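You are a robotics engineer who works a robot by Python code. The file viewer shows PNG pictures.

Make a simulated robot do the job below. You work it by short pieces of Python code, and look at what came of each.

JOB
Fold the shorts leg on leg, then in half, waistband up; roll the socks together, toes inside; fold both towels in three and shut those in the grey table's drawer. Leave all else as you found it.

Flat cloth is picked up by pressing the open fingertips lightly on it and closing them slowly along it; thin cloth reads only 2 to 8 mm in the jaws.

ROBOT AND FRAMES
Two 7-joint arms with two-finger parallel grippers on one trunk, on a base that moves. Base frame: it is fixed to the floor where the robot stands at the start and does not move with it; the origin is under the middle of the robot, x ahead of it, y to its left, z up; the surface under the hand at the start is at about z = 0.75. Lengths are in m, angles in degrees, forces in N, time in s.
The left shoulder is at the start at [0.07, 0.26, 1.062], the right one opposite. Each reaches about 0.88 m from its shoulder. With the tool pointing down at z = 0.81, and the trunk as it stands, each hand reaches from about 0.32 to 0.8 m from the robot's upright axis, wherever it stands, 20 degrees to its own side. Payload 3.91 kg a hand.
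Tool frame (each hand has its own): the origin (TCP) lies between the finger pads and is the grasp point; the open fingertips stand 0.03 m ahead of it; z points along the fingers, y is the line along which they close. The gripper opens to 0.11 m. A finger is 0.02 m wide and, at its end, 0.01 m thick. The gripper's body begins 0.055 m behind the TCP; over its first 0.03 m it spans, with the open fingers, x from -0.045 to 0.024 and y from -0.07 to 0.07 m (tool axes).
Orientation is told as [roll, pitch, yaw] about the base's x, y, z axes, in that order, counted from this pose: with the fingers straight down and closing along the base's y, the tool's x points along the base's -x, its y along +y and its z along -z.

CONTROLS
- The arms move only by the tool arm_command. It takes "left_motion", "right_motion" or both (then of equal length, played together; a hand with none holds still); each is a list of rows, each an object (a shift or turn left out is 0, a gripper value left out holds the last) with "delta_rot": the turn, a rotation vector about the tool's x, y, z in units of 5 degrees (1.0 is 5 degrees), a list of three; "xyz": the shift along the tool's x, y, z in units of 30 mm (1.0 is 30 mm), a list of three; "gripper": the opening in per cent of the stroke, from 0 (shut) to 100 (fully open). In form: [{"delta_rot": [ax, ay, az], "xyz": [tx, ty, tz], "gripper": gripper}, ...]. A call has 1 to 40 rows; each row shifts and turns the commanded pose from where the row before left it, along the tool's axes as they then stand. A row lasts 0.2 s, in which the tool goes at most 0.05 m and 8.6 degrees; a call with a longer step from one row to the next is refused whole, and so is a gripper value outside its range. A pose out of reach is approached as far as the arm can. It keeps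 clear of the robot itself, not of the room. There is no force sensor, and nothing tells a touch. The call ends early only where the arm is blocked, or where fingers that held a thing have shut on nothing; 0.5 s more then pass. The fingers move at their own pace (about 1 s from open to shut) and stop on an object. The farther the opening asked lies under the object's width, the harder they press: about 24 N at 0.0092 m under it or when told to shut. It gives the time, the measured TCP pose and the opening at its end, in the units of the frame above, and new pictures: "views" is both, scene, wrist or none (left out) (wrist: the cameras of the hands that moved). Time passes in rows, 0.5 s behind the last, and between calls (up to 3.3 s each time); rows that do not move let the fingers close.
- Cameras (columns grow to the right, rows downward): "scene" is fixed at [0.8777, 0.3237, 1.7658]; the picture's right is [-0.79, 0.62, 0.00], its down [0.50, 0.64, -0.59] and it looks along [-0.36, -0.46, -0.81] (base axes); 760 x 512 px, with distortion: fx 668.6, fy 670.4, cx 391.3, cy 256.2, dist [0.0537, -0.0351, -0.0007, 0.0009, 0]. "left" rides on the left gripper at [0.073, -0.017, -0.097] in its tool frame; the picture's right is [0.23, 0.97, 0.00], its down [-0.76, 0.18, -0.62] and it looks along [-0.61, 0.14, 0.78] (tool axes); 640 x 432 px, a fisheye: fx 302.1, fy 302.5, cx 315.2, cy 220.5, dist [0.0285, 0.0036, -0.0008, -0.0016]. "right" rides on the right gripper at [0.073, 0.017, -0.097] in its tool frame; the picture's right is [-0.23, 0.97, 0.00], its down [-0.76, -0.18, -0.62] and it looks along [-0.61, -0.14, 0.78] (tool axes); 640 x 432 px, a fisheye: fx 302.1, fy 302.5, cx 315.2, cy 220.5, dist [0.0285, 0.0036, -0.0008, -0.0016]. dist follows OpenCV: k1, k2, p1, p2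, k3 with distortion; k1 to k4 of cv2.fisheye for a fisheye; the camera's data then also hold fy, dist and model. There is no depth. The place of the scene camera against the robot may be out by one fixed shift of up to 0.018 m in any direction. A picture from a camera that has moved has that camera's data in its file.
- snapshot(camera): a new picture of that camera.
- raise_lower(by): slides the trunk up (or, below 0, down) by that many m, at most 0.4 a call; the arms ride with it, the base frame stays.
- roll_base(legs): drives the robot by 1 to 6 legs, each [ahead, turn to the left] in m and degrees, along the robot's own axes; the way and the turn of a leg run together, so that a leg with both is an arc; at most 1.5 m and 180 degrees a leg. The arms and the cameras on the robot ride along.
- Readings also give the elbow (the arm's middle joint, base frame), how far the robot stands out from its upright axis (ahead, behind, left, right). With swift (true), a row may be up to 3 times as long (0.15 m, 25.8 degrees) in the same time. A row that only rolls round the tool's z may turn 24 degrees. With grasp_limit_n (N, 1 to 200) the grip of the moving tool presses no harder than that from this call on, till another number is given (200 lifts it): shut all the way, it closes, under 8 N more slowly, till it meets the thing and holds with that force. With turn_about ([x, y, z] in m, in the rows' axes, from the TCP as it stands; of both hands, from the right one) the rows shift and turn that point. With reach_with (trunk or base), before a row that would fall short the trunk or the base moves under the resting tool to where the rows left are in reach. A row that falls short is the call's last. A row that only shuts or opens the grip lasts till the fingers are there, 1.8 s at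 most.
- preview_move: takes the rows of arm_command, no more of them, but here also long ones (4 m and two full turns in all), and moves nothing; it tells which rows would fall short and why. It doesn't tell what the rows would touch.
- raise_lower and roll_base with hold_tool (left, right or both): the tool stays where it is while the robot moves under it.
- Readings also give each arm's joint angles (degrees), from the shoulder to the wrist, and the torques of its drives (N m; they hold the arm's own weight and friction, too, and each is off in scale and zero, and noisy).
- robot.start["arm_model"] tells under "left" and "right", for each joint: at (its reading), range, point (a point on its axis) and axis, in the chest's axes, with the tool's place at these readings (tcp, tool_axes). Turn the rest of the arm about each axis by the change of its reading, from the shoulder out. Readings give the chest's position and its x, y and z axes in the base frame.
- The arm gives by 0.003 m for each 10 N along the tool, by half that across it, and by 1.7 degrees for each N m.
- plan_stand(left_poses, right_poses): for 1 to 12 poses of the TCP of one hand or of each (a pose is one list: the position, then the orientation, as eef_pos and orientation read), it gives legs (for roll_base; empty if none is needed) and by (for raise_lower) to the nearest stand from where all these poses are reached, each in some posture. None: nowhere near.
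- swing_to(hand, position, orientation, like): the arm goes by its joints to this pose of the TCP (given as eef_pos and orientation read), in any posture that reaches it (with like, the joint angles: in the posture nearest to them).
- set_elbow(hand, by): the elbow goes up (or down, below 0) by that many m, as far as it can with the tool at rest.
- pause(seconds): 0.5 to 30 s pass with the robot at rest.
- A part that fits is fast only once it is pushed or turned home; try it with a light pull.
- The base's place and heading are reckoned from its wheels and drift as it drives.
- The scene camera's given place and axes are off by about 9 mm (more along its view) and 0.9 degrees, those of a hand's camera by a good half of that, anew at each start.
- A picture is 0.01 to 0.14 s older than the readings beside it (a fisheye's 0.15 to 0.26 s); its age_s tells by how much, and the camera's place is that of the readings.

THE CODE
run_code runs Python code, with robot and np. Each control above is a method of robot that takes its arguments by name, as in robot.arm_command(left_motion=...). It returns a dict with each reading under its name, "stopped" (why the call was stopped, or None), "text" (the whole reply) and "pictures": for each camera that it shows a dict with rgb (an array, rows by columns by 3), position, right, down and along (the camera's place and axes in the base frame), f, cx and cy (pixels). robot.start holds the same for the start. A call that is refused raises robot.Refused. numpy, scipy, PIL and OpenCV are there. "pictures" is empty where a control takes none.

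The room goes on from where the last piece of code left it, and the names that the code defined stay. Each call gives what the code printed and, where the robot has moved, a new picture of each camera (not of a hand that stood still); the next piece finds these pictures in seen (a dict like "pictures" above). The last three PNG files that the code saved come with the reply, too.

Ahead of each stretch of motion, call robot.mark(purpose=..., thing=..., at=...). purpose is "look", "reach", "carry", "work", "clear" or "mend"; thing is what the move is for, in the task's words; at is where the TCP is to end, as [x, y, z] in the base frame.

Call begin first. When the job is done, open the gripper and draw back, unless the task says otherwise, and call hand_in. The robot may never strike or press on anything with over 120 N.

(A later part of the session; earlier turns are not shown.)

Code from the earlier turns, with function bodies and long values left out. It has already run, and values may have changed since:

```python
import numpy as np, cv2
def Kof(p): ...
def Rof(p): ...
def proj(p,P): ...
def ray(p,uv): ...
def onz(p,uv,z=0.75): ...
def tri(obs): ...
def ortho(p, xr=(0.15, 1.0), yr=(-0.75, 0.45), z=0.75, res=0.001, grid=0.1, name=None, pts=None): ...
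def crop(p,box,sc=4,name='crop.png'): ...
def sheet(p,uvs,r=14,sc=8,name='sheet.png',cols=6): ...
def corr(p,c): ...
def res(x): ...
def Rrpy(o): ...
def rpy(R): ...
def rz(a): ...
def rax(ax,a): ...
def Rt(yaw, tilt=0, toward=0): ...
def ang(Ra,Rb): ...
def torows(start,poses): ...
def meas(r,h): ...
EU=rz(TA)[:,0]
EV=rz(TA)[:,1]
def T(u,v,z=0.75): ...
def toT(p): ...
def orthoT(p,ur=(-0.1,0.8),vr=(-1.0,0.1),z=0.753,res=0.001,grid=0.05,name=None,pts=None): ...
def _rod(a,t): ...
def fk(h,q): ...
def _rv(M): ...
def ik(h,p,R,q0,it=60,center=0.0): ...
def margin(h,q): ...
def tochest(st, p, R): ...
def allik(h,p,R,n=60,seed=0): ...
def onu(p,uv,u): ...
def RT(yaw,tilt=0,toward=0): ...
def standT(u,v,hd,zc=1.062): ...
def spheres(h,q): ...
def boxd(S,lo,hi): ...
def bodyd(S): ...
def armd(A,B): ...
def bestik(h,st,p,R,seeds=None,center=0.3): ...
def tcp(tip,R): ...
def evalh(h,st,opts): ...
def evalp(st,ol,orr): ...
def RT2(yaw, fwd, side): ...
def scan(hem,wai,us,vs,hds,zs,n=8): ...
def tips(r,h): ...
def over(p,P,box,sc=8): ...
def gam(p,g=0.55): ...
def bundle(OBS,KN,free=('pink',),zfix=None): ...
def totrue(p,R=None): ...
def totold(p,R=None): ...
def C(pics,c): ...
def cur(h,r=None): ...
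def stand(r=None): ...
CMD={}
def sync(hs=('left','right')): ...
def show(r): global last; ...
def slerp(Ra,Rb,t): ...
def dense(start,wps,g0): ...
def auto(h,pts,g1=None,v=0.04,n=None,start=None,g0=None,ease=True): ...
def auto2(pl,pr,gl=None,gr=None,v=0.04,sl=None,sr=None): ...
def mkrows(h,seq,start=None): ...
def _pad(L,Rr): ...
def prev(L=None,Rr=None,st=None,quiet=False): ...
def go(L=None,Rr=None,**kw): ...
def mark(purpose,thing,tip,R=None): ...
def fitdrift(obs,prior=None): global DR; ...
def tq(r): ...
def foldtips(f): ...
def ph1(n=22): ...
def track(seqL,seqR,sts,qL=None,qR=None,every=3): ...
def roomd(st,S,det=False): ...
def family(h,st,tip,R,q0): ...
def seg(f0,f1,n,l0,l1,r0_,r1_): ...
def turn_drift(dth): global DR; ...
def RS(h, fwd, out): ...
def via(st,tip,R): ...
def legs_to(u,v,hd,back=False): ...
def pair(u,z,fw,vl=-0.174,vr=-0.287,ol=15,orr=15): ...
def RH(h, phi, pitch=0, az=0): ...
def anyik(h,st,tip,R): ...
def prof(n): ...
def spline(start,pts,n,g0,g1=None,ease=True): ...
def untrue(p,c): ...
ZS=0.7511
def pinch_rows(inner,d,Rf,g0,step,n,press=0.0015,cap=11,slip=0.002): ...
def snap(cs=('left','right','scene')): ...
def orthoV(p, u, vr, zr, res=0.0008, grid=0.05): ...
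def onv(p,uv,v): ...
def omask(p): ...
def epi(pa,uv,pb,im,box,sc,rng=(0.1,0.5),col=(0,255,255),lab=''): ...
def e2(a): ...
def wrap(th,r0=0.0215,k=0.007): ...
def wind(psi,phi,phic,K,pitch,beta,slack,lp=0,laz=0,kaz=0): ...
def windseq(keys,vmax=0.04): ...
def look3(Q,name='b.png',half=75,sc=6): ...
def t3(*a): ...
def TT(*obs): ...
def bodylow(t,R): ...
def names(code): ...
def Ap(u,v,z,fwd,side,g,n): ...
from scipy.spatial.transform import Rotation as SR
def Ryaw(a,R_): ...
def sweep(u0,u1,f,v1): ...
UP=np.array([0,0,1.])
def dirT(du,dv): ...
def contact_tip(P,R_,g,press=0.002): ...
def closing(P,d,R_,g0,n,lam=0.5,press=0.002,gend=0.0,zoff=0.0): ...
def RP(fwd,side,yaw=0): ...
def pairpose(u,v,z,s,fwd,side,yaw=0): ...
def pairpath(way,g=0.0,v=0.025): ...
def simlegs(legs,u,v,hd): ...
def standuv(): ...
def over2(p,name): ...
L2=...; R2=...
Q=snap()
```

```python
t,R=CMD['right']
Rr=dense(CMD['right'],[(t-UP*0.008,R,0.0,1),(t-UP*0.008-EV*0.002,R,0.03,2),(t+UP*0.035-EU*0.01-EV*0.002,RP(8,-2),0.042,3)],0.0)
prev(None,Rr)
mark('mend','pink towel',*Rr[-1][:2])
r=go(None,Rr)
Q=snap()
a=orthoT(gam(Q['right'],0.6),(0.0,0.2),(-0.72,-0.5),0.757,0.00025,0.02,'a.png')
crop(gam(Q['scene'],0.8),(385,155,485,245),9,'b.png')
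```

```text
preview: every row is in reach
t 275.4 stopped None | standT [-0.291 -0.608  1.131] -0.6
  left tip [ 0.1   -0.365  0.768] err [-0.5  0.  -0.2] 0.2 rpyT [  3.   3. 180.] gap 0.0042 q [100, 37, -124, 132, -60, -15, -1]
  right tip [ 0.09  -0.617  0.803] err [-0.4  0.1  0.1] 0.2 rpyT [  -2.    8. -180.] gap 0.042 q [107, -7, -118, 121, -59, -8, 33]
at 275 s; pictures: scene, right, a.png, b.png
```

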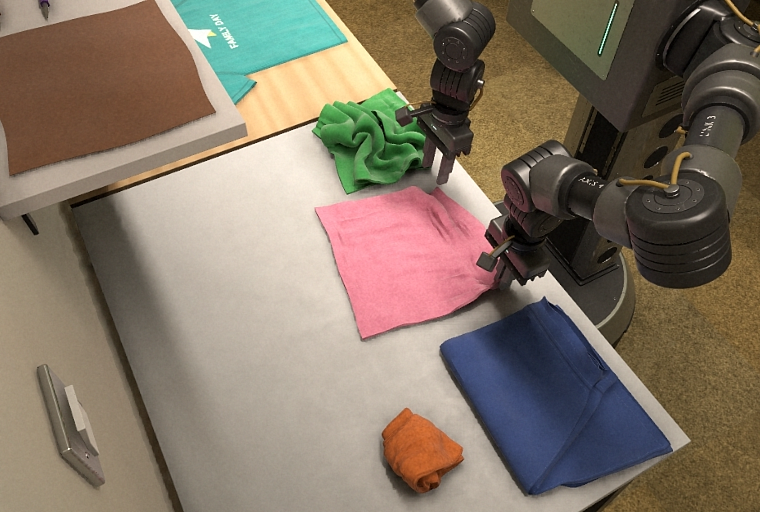

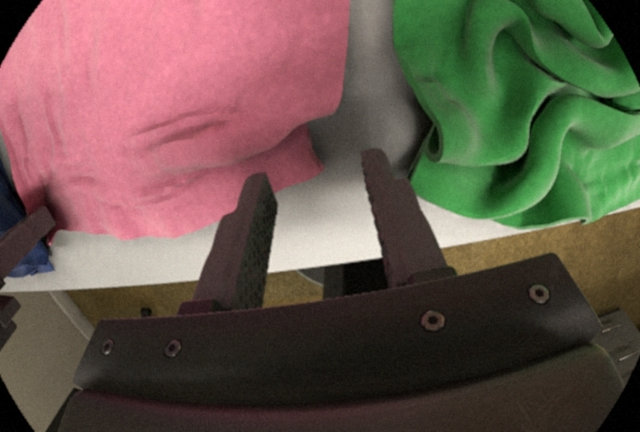

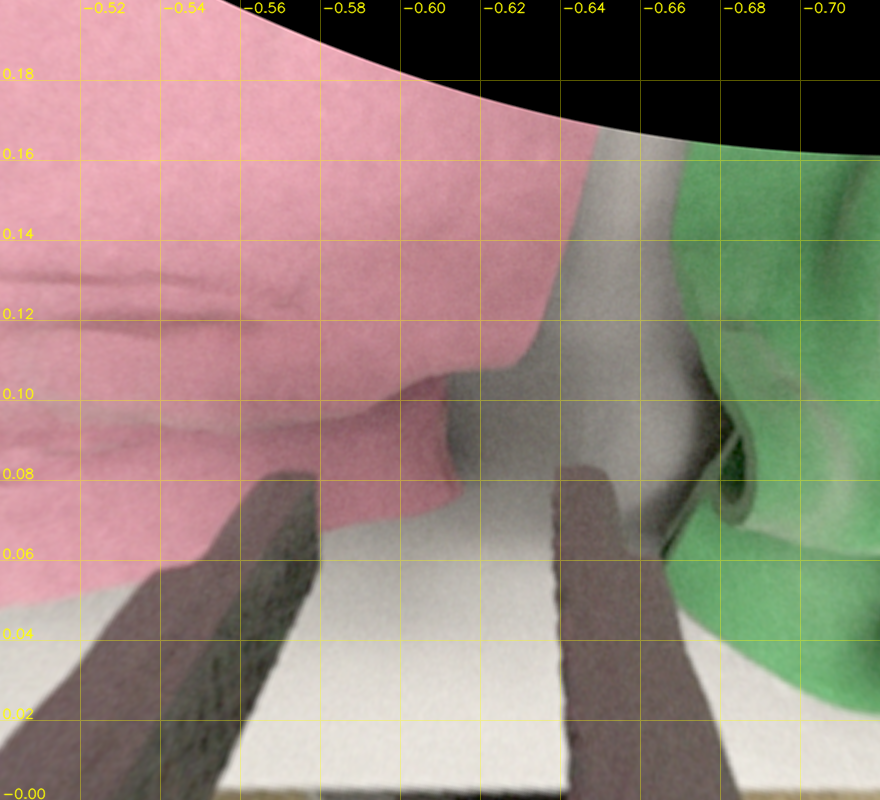

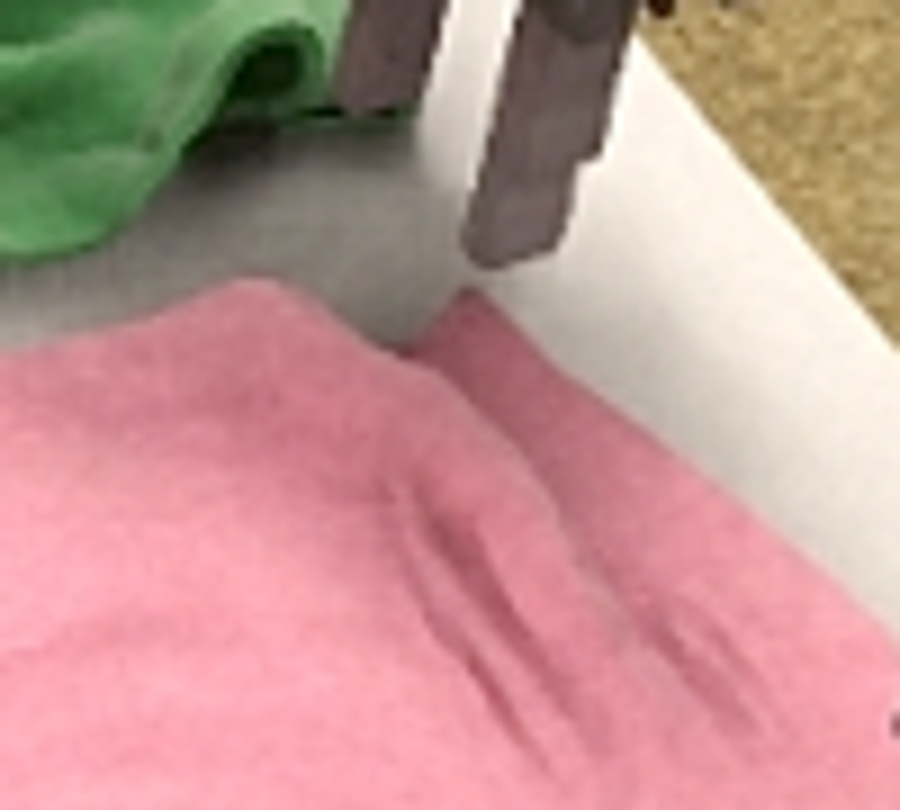

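```python
g0=0.036
RpR=Ryaw(6,RP(14,-2))
dR=RpR[:,1]*np.sign(RpR[:,1]@EV); dR[2]=0; dR/=np.linalg.norm(dR)
PR=T(0.078,-0.615,ZS)+dR*(g0/2-0.007)
tR=contact_tip(PR,RpR,g0,0.0015)
Rr=dense(CMD['right'],[(tR+UP*0.012-EU*0.004,RpR,g0,3),(tR,RpR,g0,3)],0.042)
cl=closing(PR,dR,RpR,g0,7,lam=0.3,press=0.002)
cl=[(t-EU*0.012*(i+1)/7,R,g) for i,(t,R,g) in enumerate(cl)]
prev(None,Rr+cl)
mark('mend','pink towel',*cl[-1][:2])
r=go(None,Rr+cl)
Q=snap()
crop(gam(Q['right'],0.6),(200,60,440,260),4,'a.png')
crop(gam(Q['scene'],0.8),(385,155,485,245),9,'b.png')
```

```text
preview: every row is in reach
t 278.3 stopped None | standT [-0.291 -0.608  1.132] -0.6
  left tip [ 0.1   -0.365  0.768] err [-0.4 -0.3 -0. ] 0.2 rpyT [  3.   3. 180.] gap 0.0042 q [100, 37, -124, 132, -60, -15, -1]
  right tip [ 0.075 -0.609  0.755] err [0.2 0.7 3.4] 0.3 rpyT [  -2.   14. -174.] gap 0.0057 q [99, -11, -120, 122, -64, -22, 34]
at 278 s; pictures: scene, right, a.png, b.png
```

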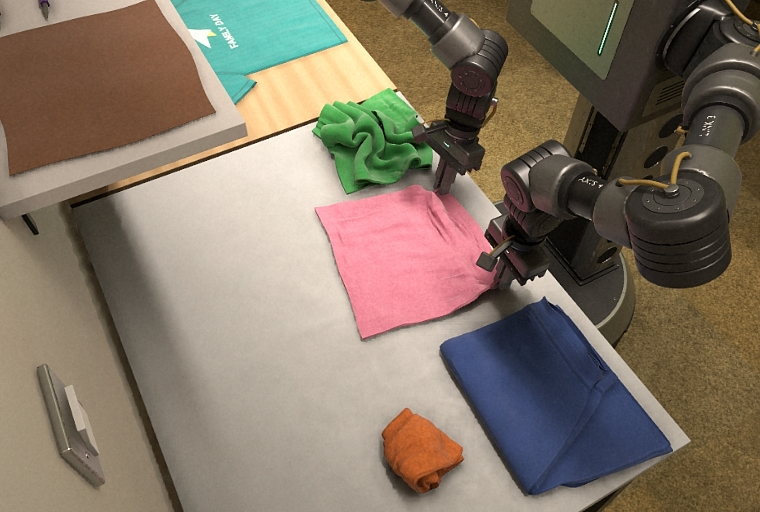

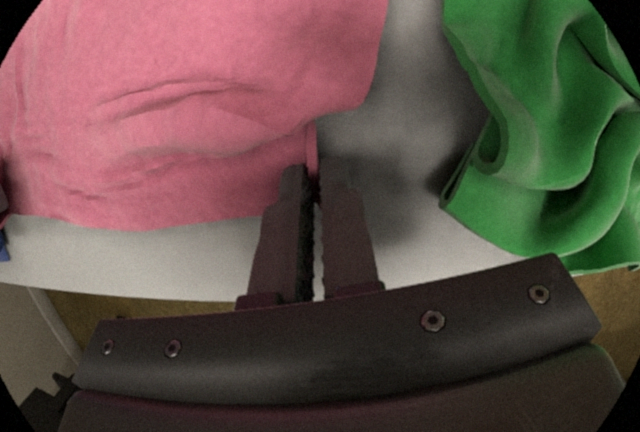

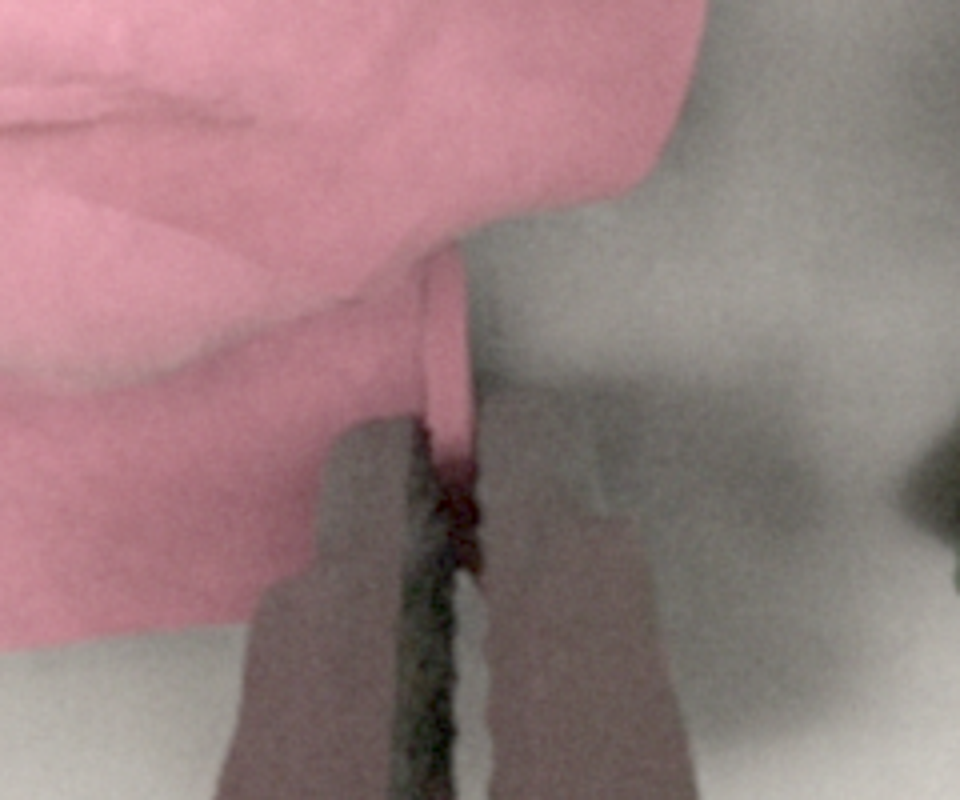

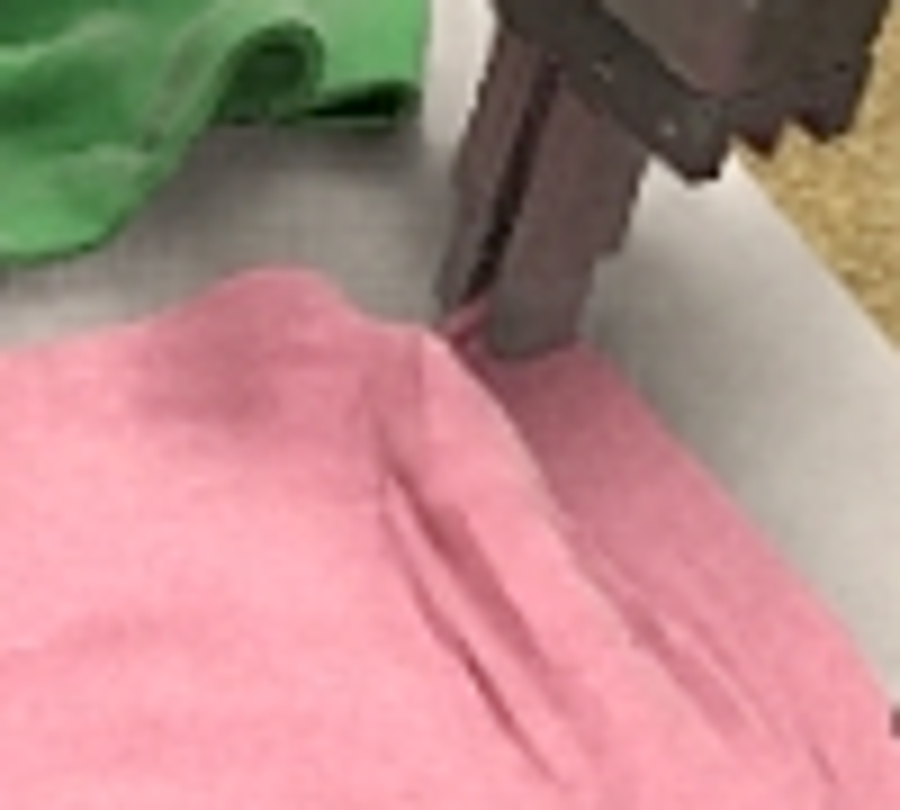

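```python
Rr=dense(CMD['right'],[(T(0.066,-0.609,0.763),Ryaw(2,RP(8,-4)),0.0,2),(T(0.026,-0.607,0.765),Ryaw(-6,RP(0,-8)),0.0,4)],0.0)
prev(None,Rr)
mark('mend','pink towel',*Rr[-1][:2])
r=go(None,Rr)
Q=snap()
a=orthoT(Q['scene'],(-0.02,0.42),(-0.75,-0.28),0.756,0.0005,0.05,'a.png')
crop(gam(Q['scene'],0.8),(385,145,495,245),9,'b.png')
```

```text
preview: every row is in reach
t 279.9 stopped None | standT [-0.291 -0.608  1.131] -0.6
  left tip [ 0.1   -0.366  0.768] err [-0.2 -0.7  0.1] 0.3 rpyT [  3.   3. 180.] gap 0.0042 q [100, 37, -124, 132, -60, -15, -1]
  right tip [ 0.026 -0.607  0.765] err [-0.3  0.2 -0. ] 0.3 rpyT [ -8.   0. 174.] gap 0.0026 q [96, -5, -115, 126, -60, -15, 41]
at 280 s; pictures: scene, right, a.png, b.png
```

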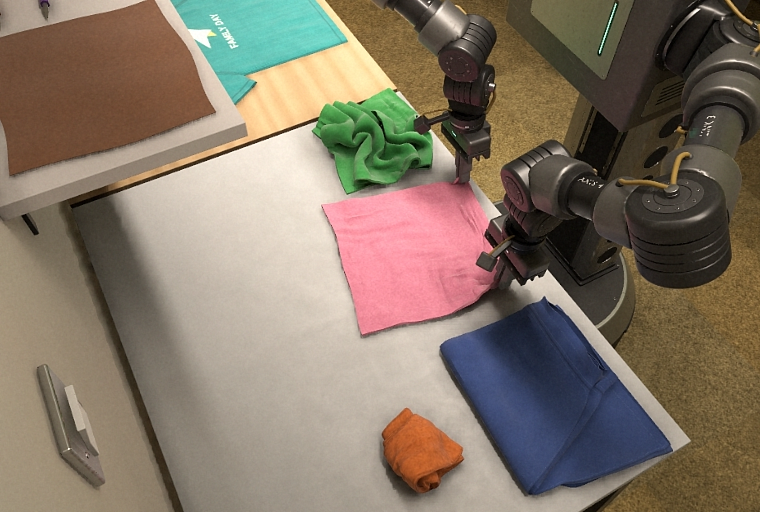

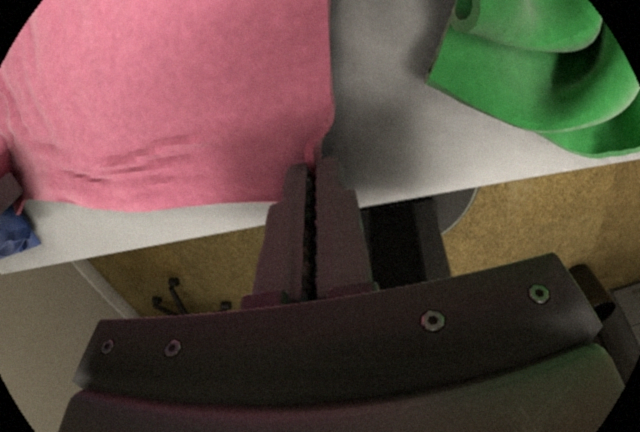

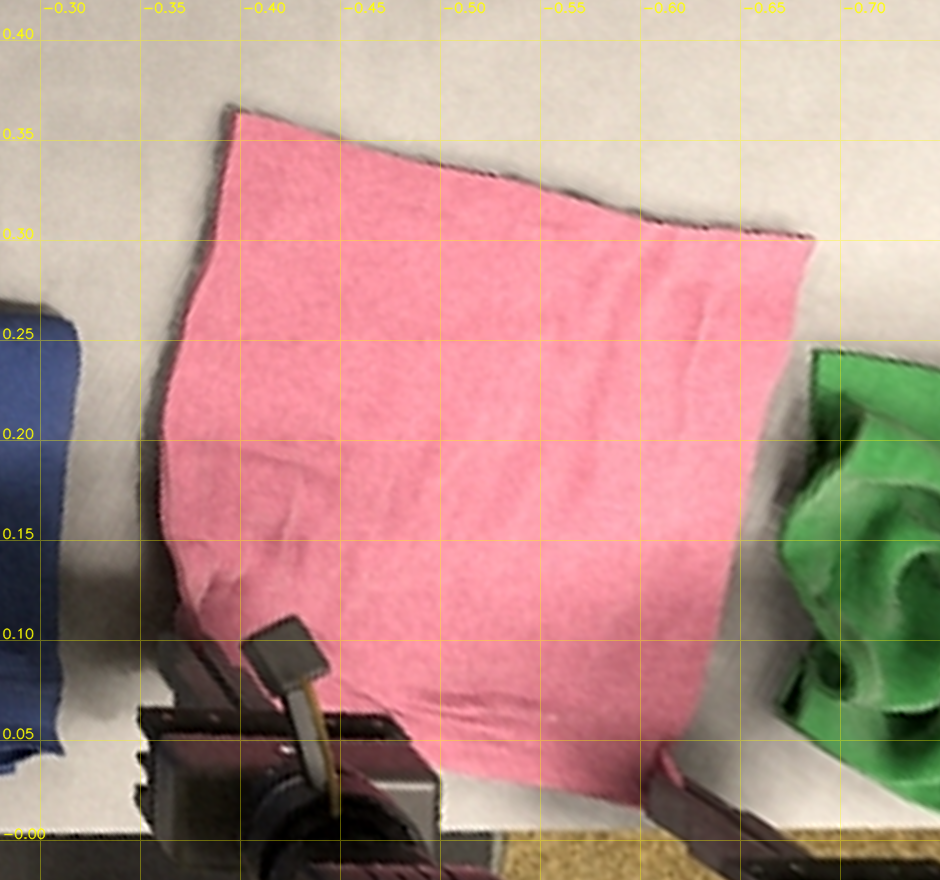

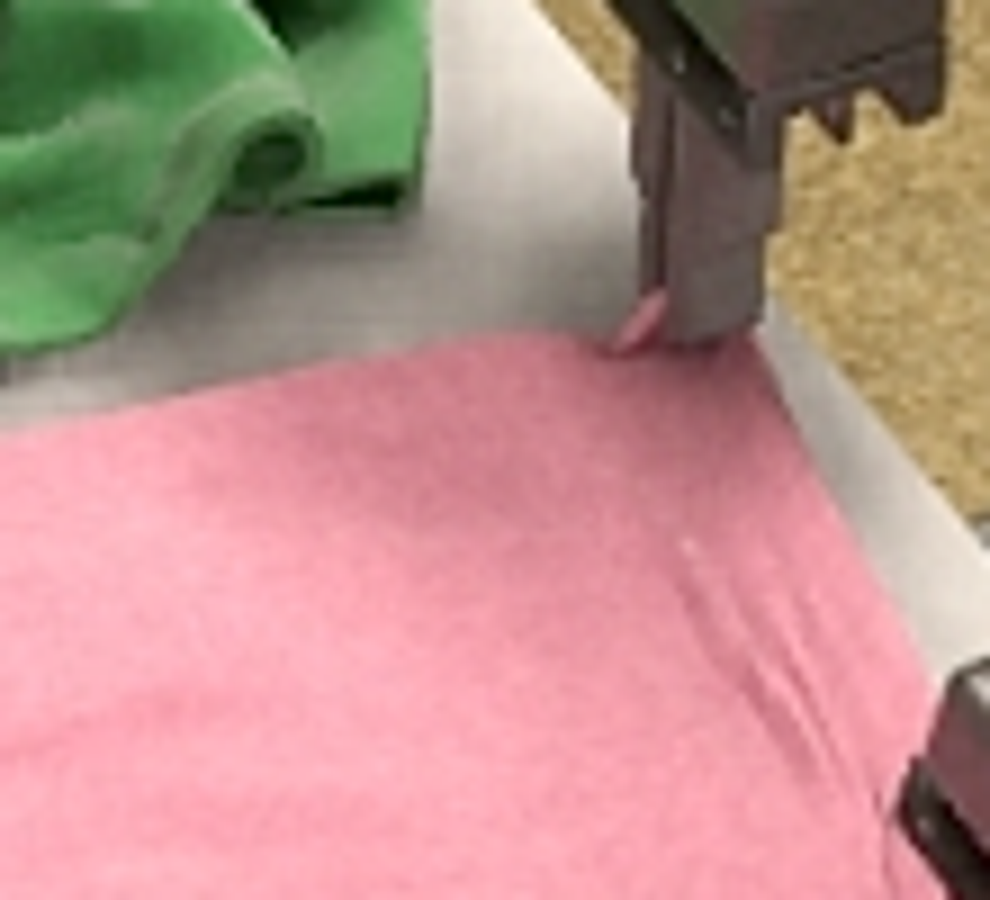

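```python
def RY(h,turn,fwd=0,out=0,yaw0=0):
    "camera far side turned outward by turn; then tips tilted toward +u by fwd and the body leaning outward by out"
    s=1 if h=='left' else -1
    R_=Ryaw(s*turn,RT2(180,0,0))
    R_=SR.from_rotvec(-EV*np.radians(fwd)).as_matrix()@R_
    R_=SR.from_rotvec(-s*EU*np.radians(out)).as_matrix()@R_
    return Ryaw(yaw0,R_)
print(np.abs(RY('left',0,20,0)-RT2(180,20,0)).max(), RY('left',0,0,10)[:,2]@EV, RY('left',90)[:,0]@EV)
pl=[(T(0.065,-0.362,0.782),RY('left',8,-8,3,-6)),(T(0.033,-0.358,0.803),RY('left',24,-16,4,-6))]
pr=[(T(0.005,-0.607,0.78),RY('right',10,-8,8,-6)),(T(-0.012,-0.606,0.803),RY('right',24,-14,8,-6))]
L2,R2=auto2(pl,pr,0.0,0.0,v=0.014)
L2=[(t,R,0.0) for t,R,g in L2]; R2=[(t,R,0.0) for t,R,g in R2]
pl=[(T(0.075,-0.362,0.825),RY('left',75,-12,4,-6)),(T(0.137,-0.369,0.772),RY('left',135,0,4,-6))]
pr=[(T(0.05,-0.612,0.84),RY('right',75,-12,6,-6)),(T(0.131,-0.622,0.772),RY('right',135,0,4,-6))]
L3,R3=auto2(pl,pr,0.0,0.0,v=0.014,sl=L2[-1][:2],sr=R2[-1][:2])
print(len(L2),len(L3))
prev(L2+L3,R2+R3)
o=track(L2+L3,R2+R3,[stand()]*len(L2+L3))
```

```text
1.1102230246251565e-16 -0.1736481776669303 0.9999999999999999
7 20
preview: every row is in reach
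0 hd -1 e 0.000 0.000 [  96.   40. -117.  133.  -67.  -12.    0.] [  94.   -3. -112.  126.  -63.  -14.   42.] arms 0.114 body 0.146 0.058 room 0.115 0.111
3 hd -1 e 0.000 0.000 [  98.   40. -115.  133.  -69.    2.    8.] [  93.    0. -108.  126.  -62.   -5.   51.] arms 0.112 body 0.147 0.065 room 0.131 0.126
6 hd -1 e 0.000 0.000 [  99.   41. -115.  134.  -69.    9.   18.] [  94.    2. -106.  127.  -60.    1.   61.] arms 0.115 body 0.148 0.068 room 0.141 0.142
9 hd -1 e 0.000 0.000 [ 101.   41. -114.  133.  -69.   10.   31.] [  97.    3. -105.  126.  -60.    4.   74.] arms 0.120 body 0.148 0.070 room 0.153 0.160
12 hd -1 e 0.000 0.000 [ 103.   41. -114.  132.  -69.   11.   49.] [ 100.    4. -104.  123.  -60.    8.   90.] arms 0.132 body 0.148 0.071 room 0.163 0.175
15 hd -1 e 0.000 0.000 [ 104.   40. -115.  130.  -69.   11.   65.] [ 101.    4. -105.  119.  -61.   11.  104.] arms 0.149 body 0.146 0.072 room 0.166 0.180
18 hd -1 e 0.000 0.000 [ 103.   41. -114.  128.  -69.    8.   81.] [ 101.    5. -106.  118.  -62.    8.  120.] arms 0.174 body 0.148 0.073 room 0.163 0.176
21 hd -1 e 0.000 0.000 [ 100.   41. -113.  127.  -68.    3.   97.] [  99.    5. -107.  115.  -64.    3.  134.] arms 0.151 body 0.149 0.073 room 0.149 0.160
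24 hd -1 e 0.000 0.000 [  96.   41. -112.  124.  -68.   -4.  113.] [  95.    4. -108.  110.  -67.   -2.  148.] arms 0.128 body 0.148 0.072 room 0.128 0.132
26 hd -1 e 0.000 0.000 [  94.   40. -112.  122.  -68.   -6.  120.] [  93.    3. -108.  107.  -68.   -4.  154.] arms 0.119 body 0.146 0.071 room 0.117 0.117
at 280 s; pictures: scene
```

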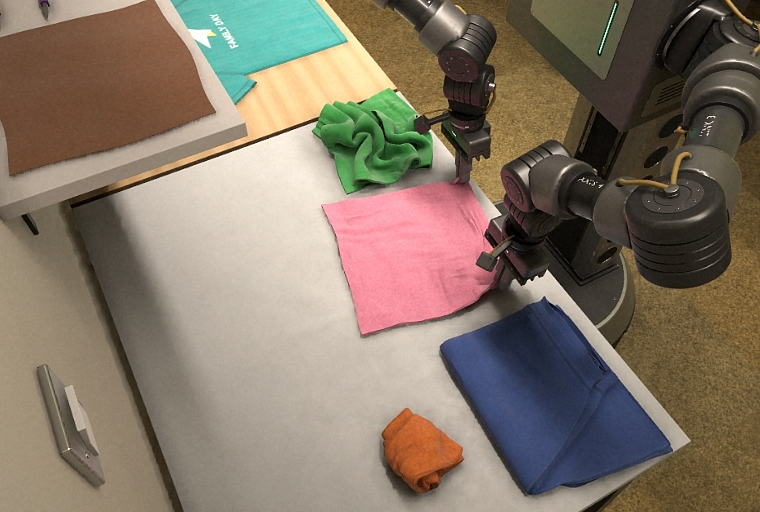

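```python
mark('work','pink towel',*L2[-1][:2])
r=go(L2,R2)
Q=snap()
a=orthoT(Q['scene'],(-0.05,0.38),(-0.75,-0.28),0.756,0.0005,0.05,'a.png')
```

```text
t 281.7 stopped None | standT [-0.291 -0.608  1.132] -0.6
  left tip [ 0.033 -0.358  0.804] err [ 0.3 -0.4  0.7] 0.4 rpyT [  -3.  -16. -162.] gap 0.0042 q [104, 38, -123, 133, -63, 9, 18]
  right tip [-0.012 -0.606  0.803] err [ 0.1 -0.2  0.1] 0.3 rpyT [ -2. -16. 151.] gap 0.0026 q [97, 1, -109, 126, -56, 1, 61]
at 282 s; pictures: scene, right, left, a.png
```

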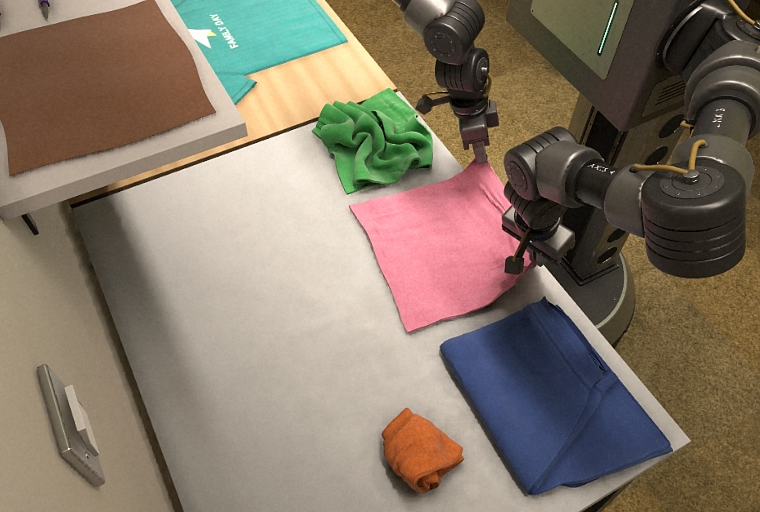

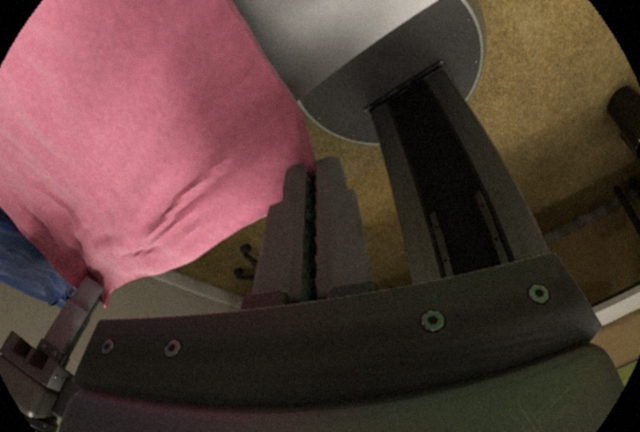

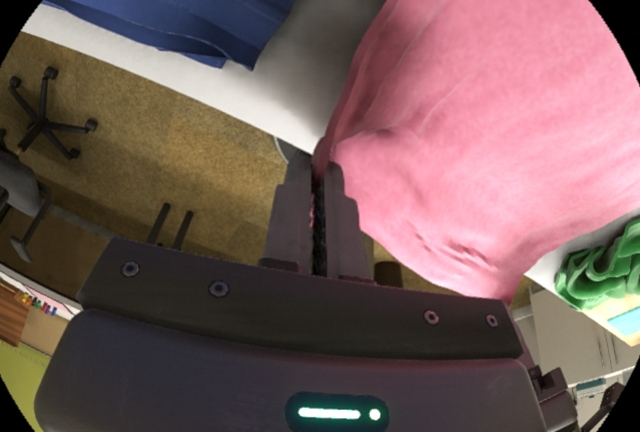

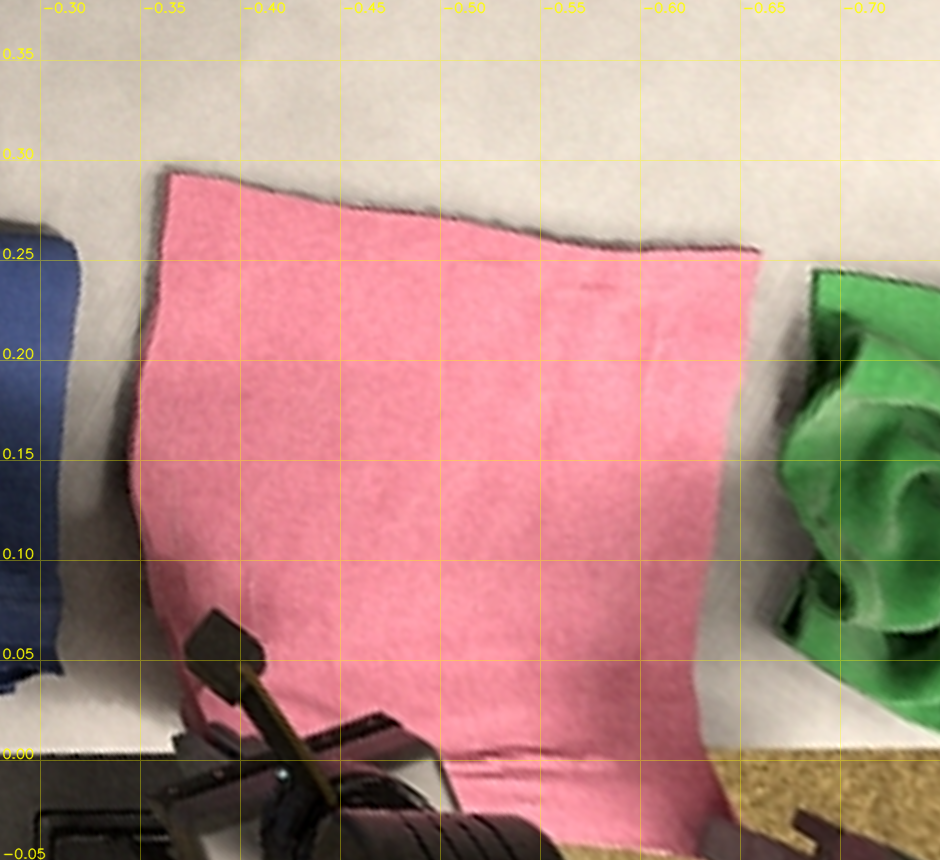

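```python
pl=[(T(0.068,-0.362,0.823),RY('left',60,-14,4,-7)),(T(0.115,-0.367,0.812),RY('left',103,-10,4,-7)),(T(0.146,-0.371,0.776),RY('left',135,-5,4,-7))]
pr=[(T(0.035,-0.612,0.836),RY('right',60,-13,6,-7)),(T(0.092,-0.619,0.824),RY('right',103,-10,5,-7)),(T(0.133,-0.624,0.776),RY('right',135,-5,4,-7))]
L3,R3=auto2(pl,pr,0.0,0.0,v=0.016)
L3=[(t,R,0.0) for t,R,g in L3]; R3=[(t,R,0.0) for t,R,g in R3]
print(len(L3),[round(float(np.linalg.norm(a[0]-b[0])),3) for a,b in zip(L3,R3)])
prev(L3,R3)
mark('work','pink towel',*L3[-1][:2])
r=go(L3,R3)
Q=snap()
a=orthoT(Q['scene'],(-0.05,0.38),(-0.75,-0.28),0.756,0.0005,0.05,'a.png')
```

```text
17 [0.252, 0.252, 0.252, 0.252, 0.252, 0.253, 0.253, 0.253, 0.253, 0.253, 0.253, 0.253, 0.253, 0.253, 0.253, 0.253, 0.253]
preview: every row is in reach
t 285.6 stopped None | standT [-0.291 -0.608  1.13 ] -0.6
  left tip [ 0.146 -0.371  0.776] err [ 0.3 -0.2  0.2] 0.3 rpyT [ -6.   1. -52.] gap 0.0037 q [101, 35, -121, 116, -62, 3, 117]
  right tip [ 0.133 -0.624  0.776] err [-0.2 -0.2  0.2] 0.3 rpyT [ 6.  0. 38.] gap 0.0026 q [94, 4, -109, 104, -65, 3, 151]
at 286 s; pictures: scene, right, left, a.png
```

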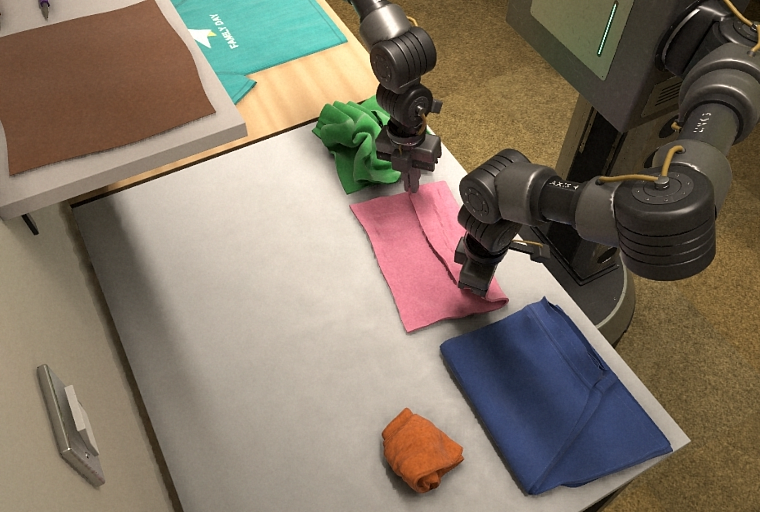

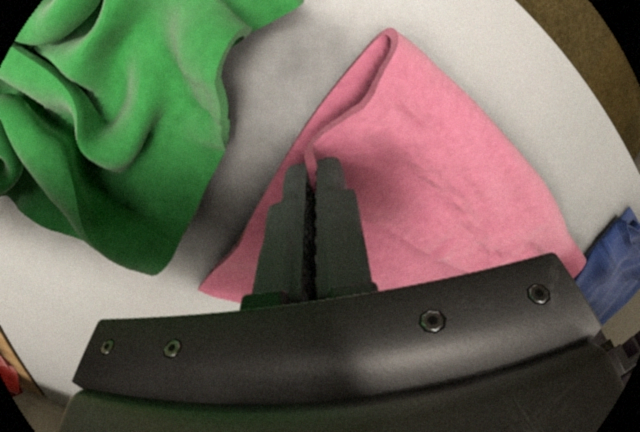

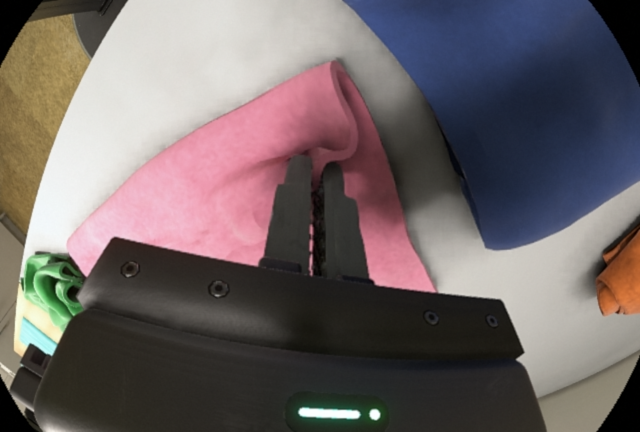

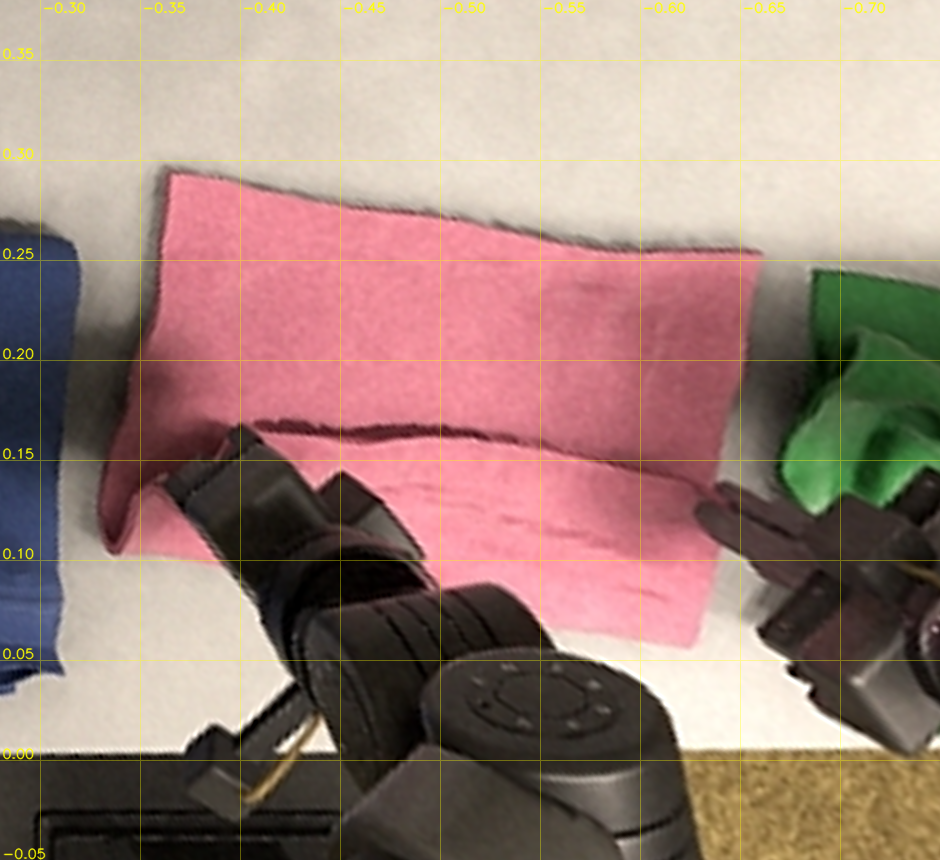

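```python
def outdir(h,R_):
    y=R_[:,1].copy(); y[2]=0; y/=np.linalg.norm(y)
    s=1 if h=='left' else -1
    return y if (y@(EU+s*EV))>0 else -y
RL_=RY('left',145,0,0,-7); RR_=RY('right',138,0,0,-7)
dl=outdir('left',RL_); dr=outdir('right',RR_)
print(dl@EU,dl@EV,dr@EU,dr@EV)
tl=T(0.143,-0.370,0.763); tr_=T(0.134,-0.624,0.763)
L3=dense(CMD['left'],[(tl,RL_,0.0,2),(tl+dl*0.016,RL_,0.036,3)],0.0)
R3=dense(CMD['right'],[(tr_,RR_,0.0,2),(tr_+dr*0.012,RR_,0.028,3)],0.0)
prev(L3,R3)
mark('clear','pink towel',*L3[-1][:2])
r=go(L3,R3)
Q=snap()
crop(gam(Q['left'],0.8),(200,40,460,280),4,'a.png')
crop(gam(Q['right'],0.6),(200,40,460,280),4,'b.png')
crop(Q['scene'],(340,160,520,340),5,'c.png')
```

```text
0.6691306063588582 0.7431448254773942 0.5735764363510463 -0.8191520442889916
preview: every row is in reach
t 287.7 stopped None | standT [-0.291 -0.608  1.135] -0.6
  left tip [ 0.154 -0.358  0.763] err [-0.1 -0.  -0.2] 0.1 rpyT [ -0.  -0. -42.] gap 0.0361 q [98, 35, -121, 118, -63, -6, 128]
  right tip [ 0.141 -0.634  0.764] err [-0.2 -0.1  1.2] 0.1 rpyT [-0.  0. 35.] gap 0.0282 q [94, 1, -112, 104, -67, -1, 156]
at 288 s; pictures: scene, right, left, a.png, b.png, c.png
```

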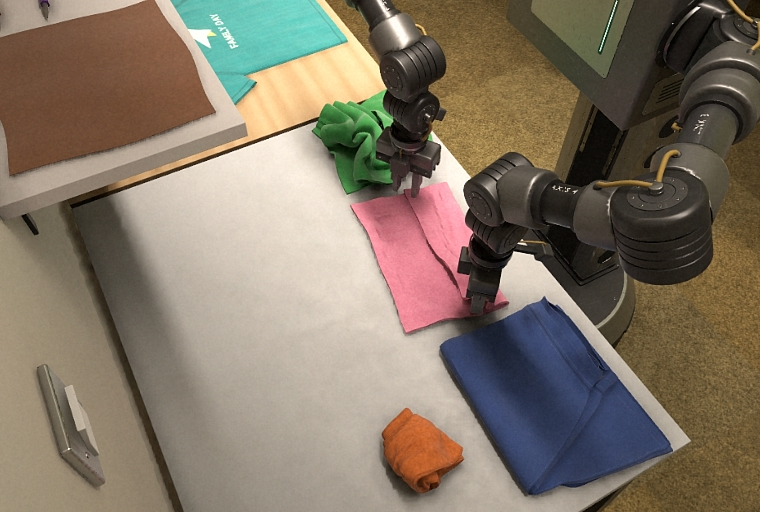

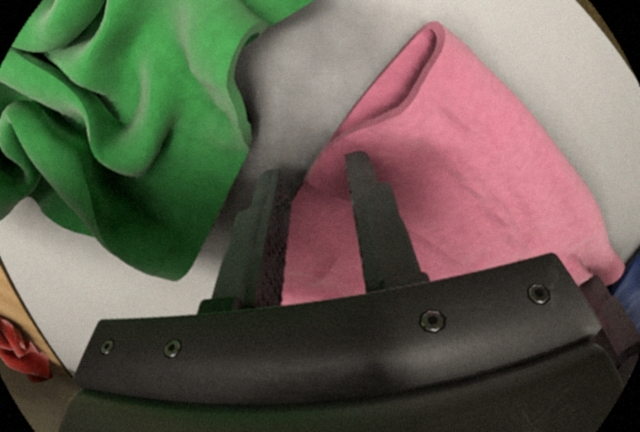

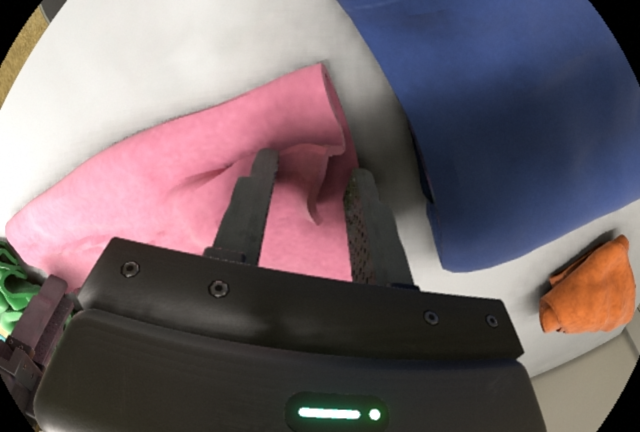

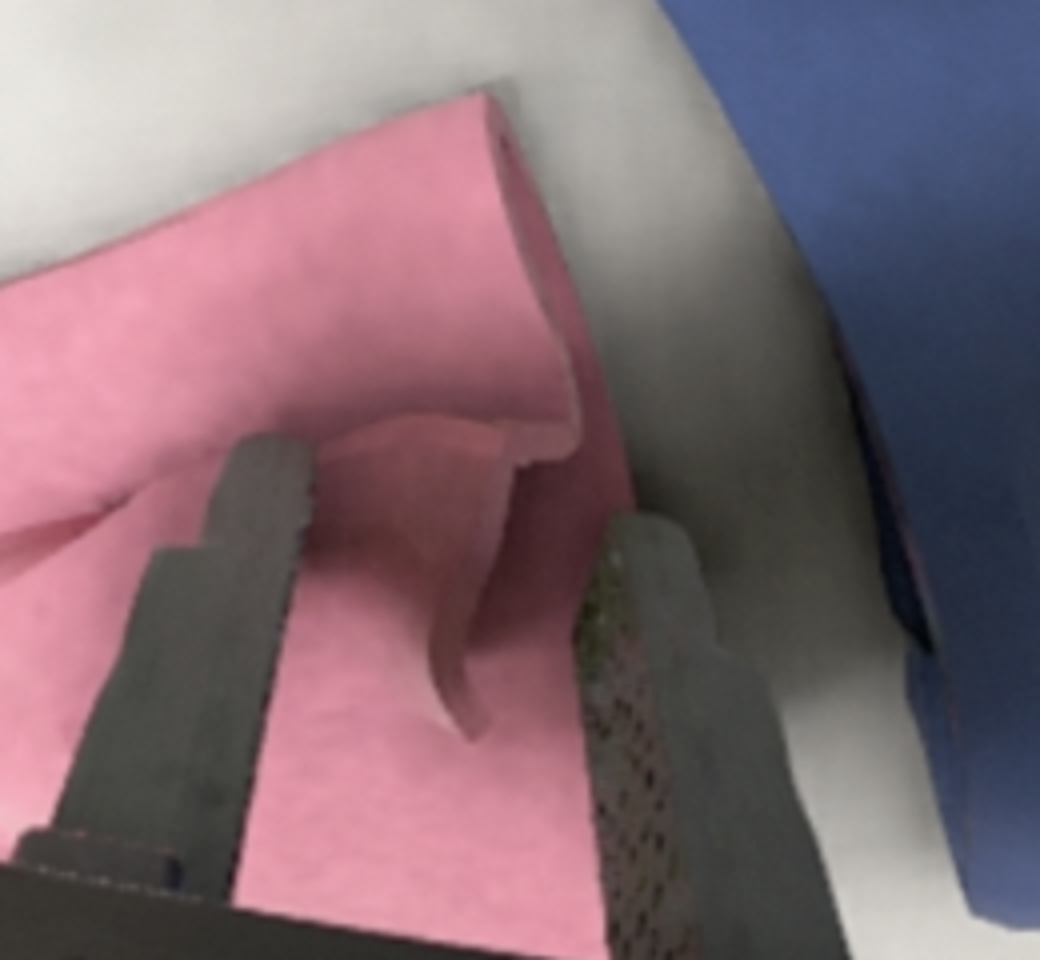

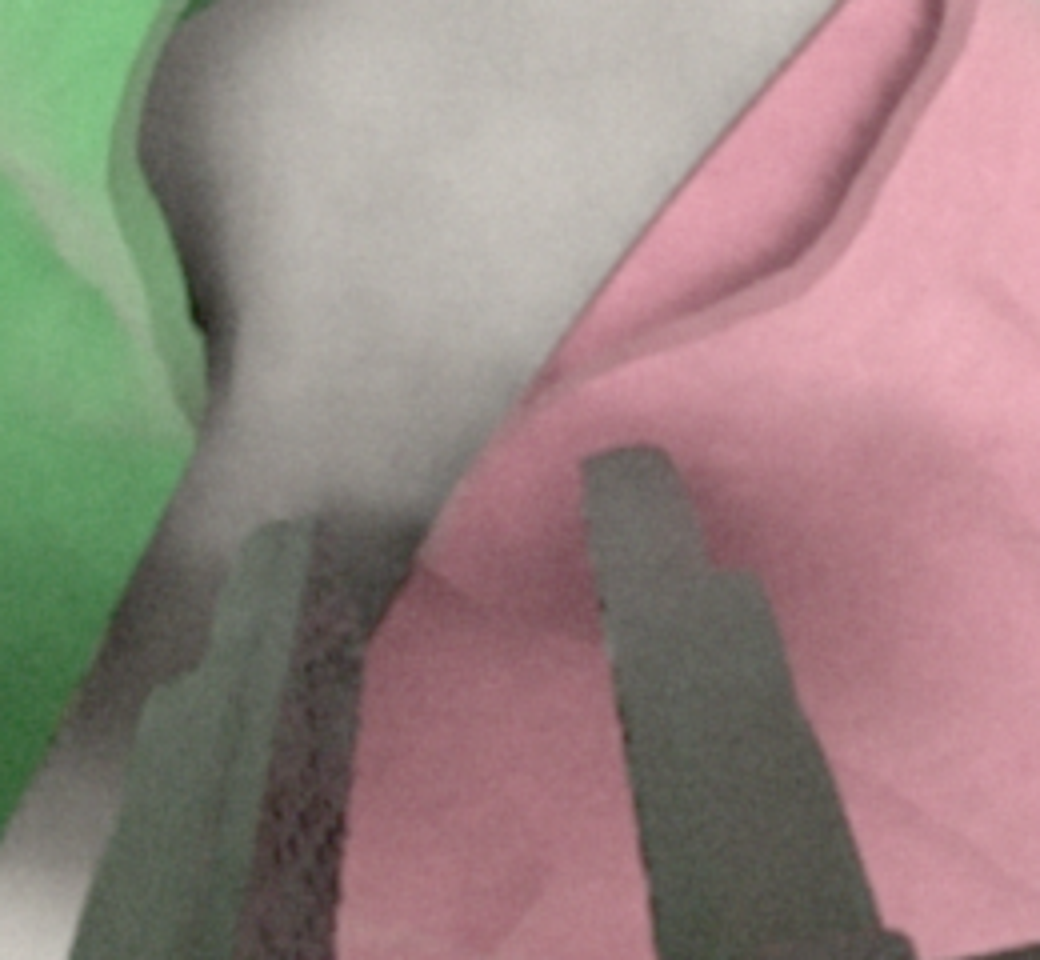

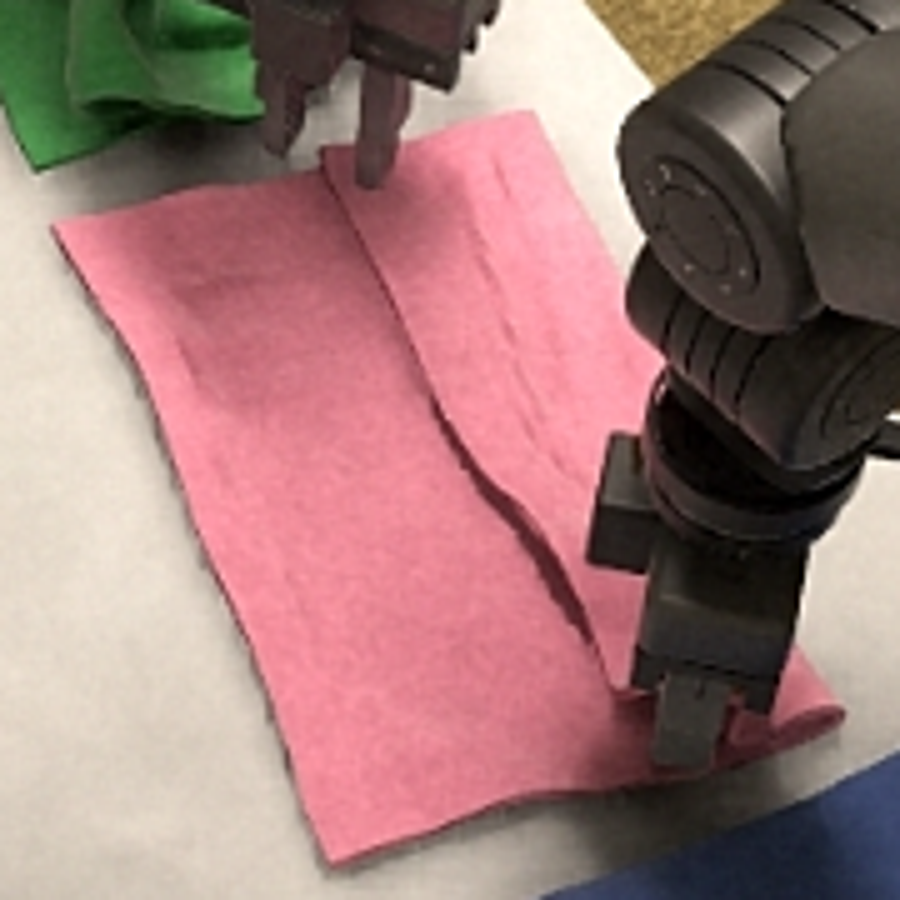

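```python
def lean(R_,d,a):
    "tips lean toward horizontal direction d by a degrees"
    ax=np.cross(d,UP); ax/=np.linalg.norm(ax)
    return SR.from_rotvec(ax*np.radians(a)).as_matrix()@R_
tl,RL_=CMD['left']
print(lean(RL_,dl,20)[:,2]@dl)
def from_finger(F,R_,g,d):
    "tip centre when the trailing finger's inner-lower edge is at F"
    y=R_[:,1]*np.sign(R_[:,1]@d)
    return F+y*g/2
F0=tl-dl*0.018
sd=dirT(0.80,0.60)
wps=[]
for k,(s_,a_,z_) in enumerate([(0.006,8,0.0015),(0.013,15,0.0025),(0.022,20,0.003),(0.032,22,0.003),(0.042,22,0.004)]):
    R_=lean(RL_,dl,a_); wps.append((from_finger(F0+sd*s_+UP*z_,R_,0.04,dl),R_,0.04,1))
Lsw=dense(CMD['left'],wps,0.036)
for t,R,g in Lsw:
    y=R[:,1]*np.sign(R[:,1]@dl); print(toT(t-y*(g/2+0.01)).round(3),toT(t+y*(g/2+0.01)).round(3))
e1=dirT(0.992,-0.127); e2=dirT(0.127,0.992)
FL=T(0.293,-0.365,ZS); FR=T(0.255,-0.661,ZS)
g0=0.036
RfL=RY('left',90,-2,0,-9); RfR=RY('right',90,-2,0,-4)
PL=FL-e2*0.014-e1*(g0/2-0.008); PR=FR+e2*0.014-e1*(g0/2-0.008)
hL=contact_tip(PL,RfL,g0)+UP*0.025; hR=contact_tip(PR,RfR,g0)+UP*0.025
Lgo=auto('left',[(Lsw[-1][0]+UP*0.025+EU*0.03-EV*0.005,slerp(Lsw[-1][1],RfL,0.35)),(hL,RfL)],g1=g0,start=Lsw[-1][:2],g0=0.04)
L3=Lsw+Lgo
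R3=auto('right',[(CMD['right'][0]+UP*0.03+EU*0.01,slerp(CMD['right'][1],RfR,0.2)),(hR+UP*0.015-EU*0.035,slerp(CMD['right'][1],RfR,0.7)),(hR,RfR)],g1=g0,n=len(L3))
print(len(L3),len(R3))
prev(L3,R3)
mark('work','pink towel',*Lsw[-1][:2])
```

```text
0.34202014332566866
[ 0.14  -0.375  0.763] [ 0.18  -0.331  0.771]
[ 0.146 -0.371  0.763] [ 0.184 -0.328  0.778]
[ 0.153 -0.365  0.763] [ 0.191 -0.323  0.783]
[ 0.161 -0.359  0.762] [ 0.198 -0.318  0.785]
[ 0.169 -0.353  0.763] [ 0.206 -0.312  0.786]
14 14
preview: every row is in reach
at 288 s; pictures: scene
```

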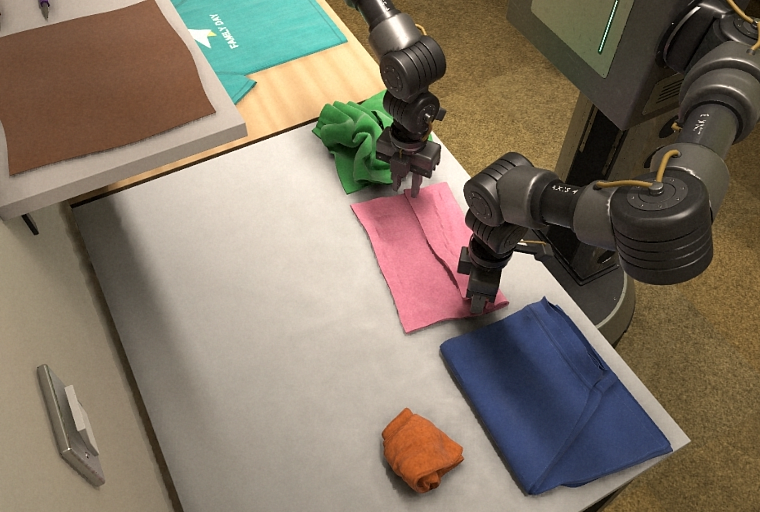

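```python
r=go(L3,R3)
Q=snap()
a=orthoT(gam(Q['left'],0.8),(0.08,0.34),(-0.50,-0.28),0.756,0.0003,0.02,'a.png')
b=orthoT(gam(Q['right'],0.6),(0.04,0.30),(-0.74,-0.52),0.756,0.0003,0.02,'b.png')
```

```text
t 291.7 stopped None | standT [-0.291 -0.608  1.135] -0.6
  left tip [ 0.281 -0.378  0.775] err [ 0.1 -0.4  0.3] 0.2 rpyT [ -2.  -0. -99.] gap 0.037 q [100, 22, -125, 85, -61, 14, 54]
  right tip [ 0.247 -0.646  0.775] err [ 0.1 -0.3 -0.1] 0.1 rpyT [ 2.  0. 86.] gap 0.0341 q [99, -2, -122, 80, -59, 16, 87]
at 292 s; pictures: scene, right, left, a.png, b.png
```

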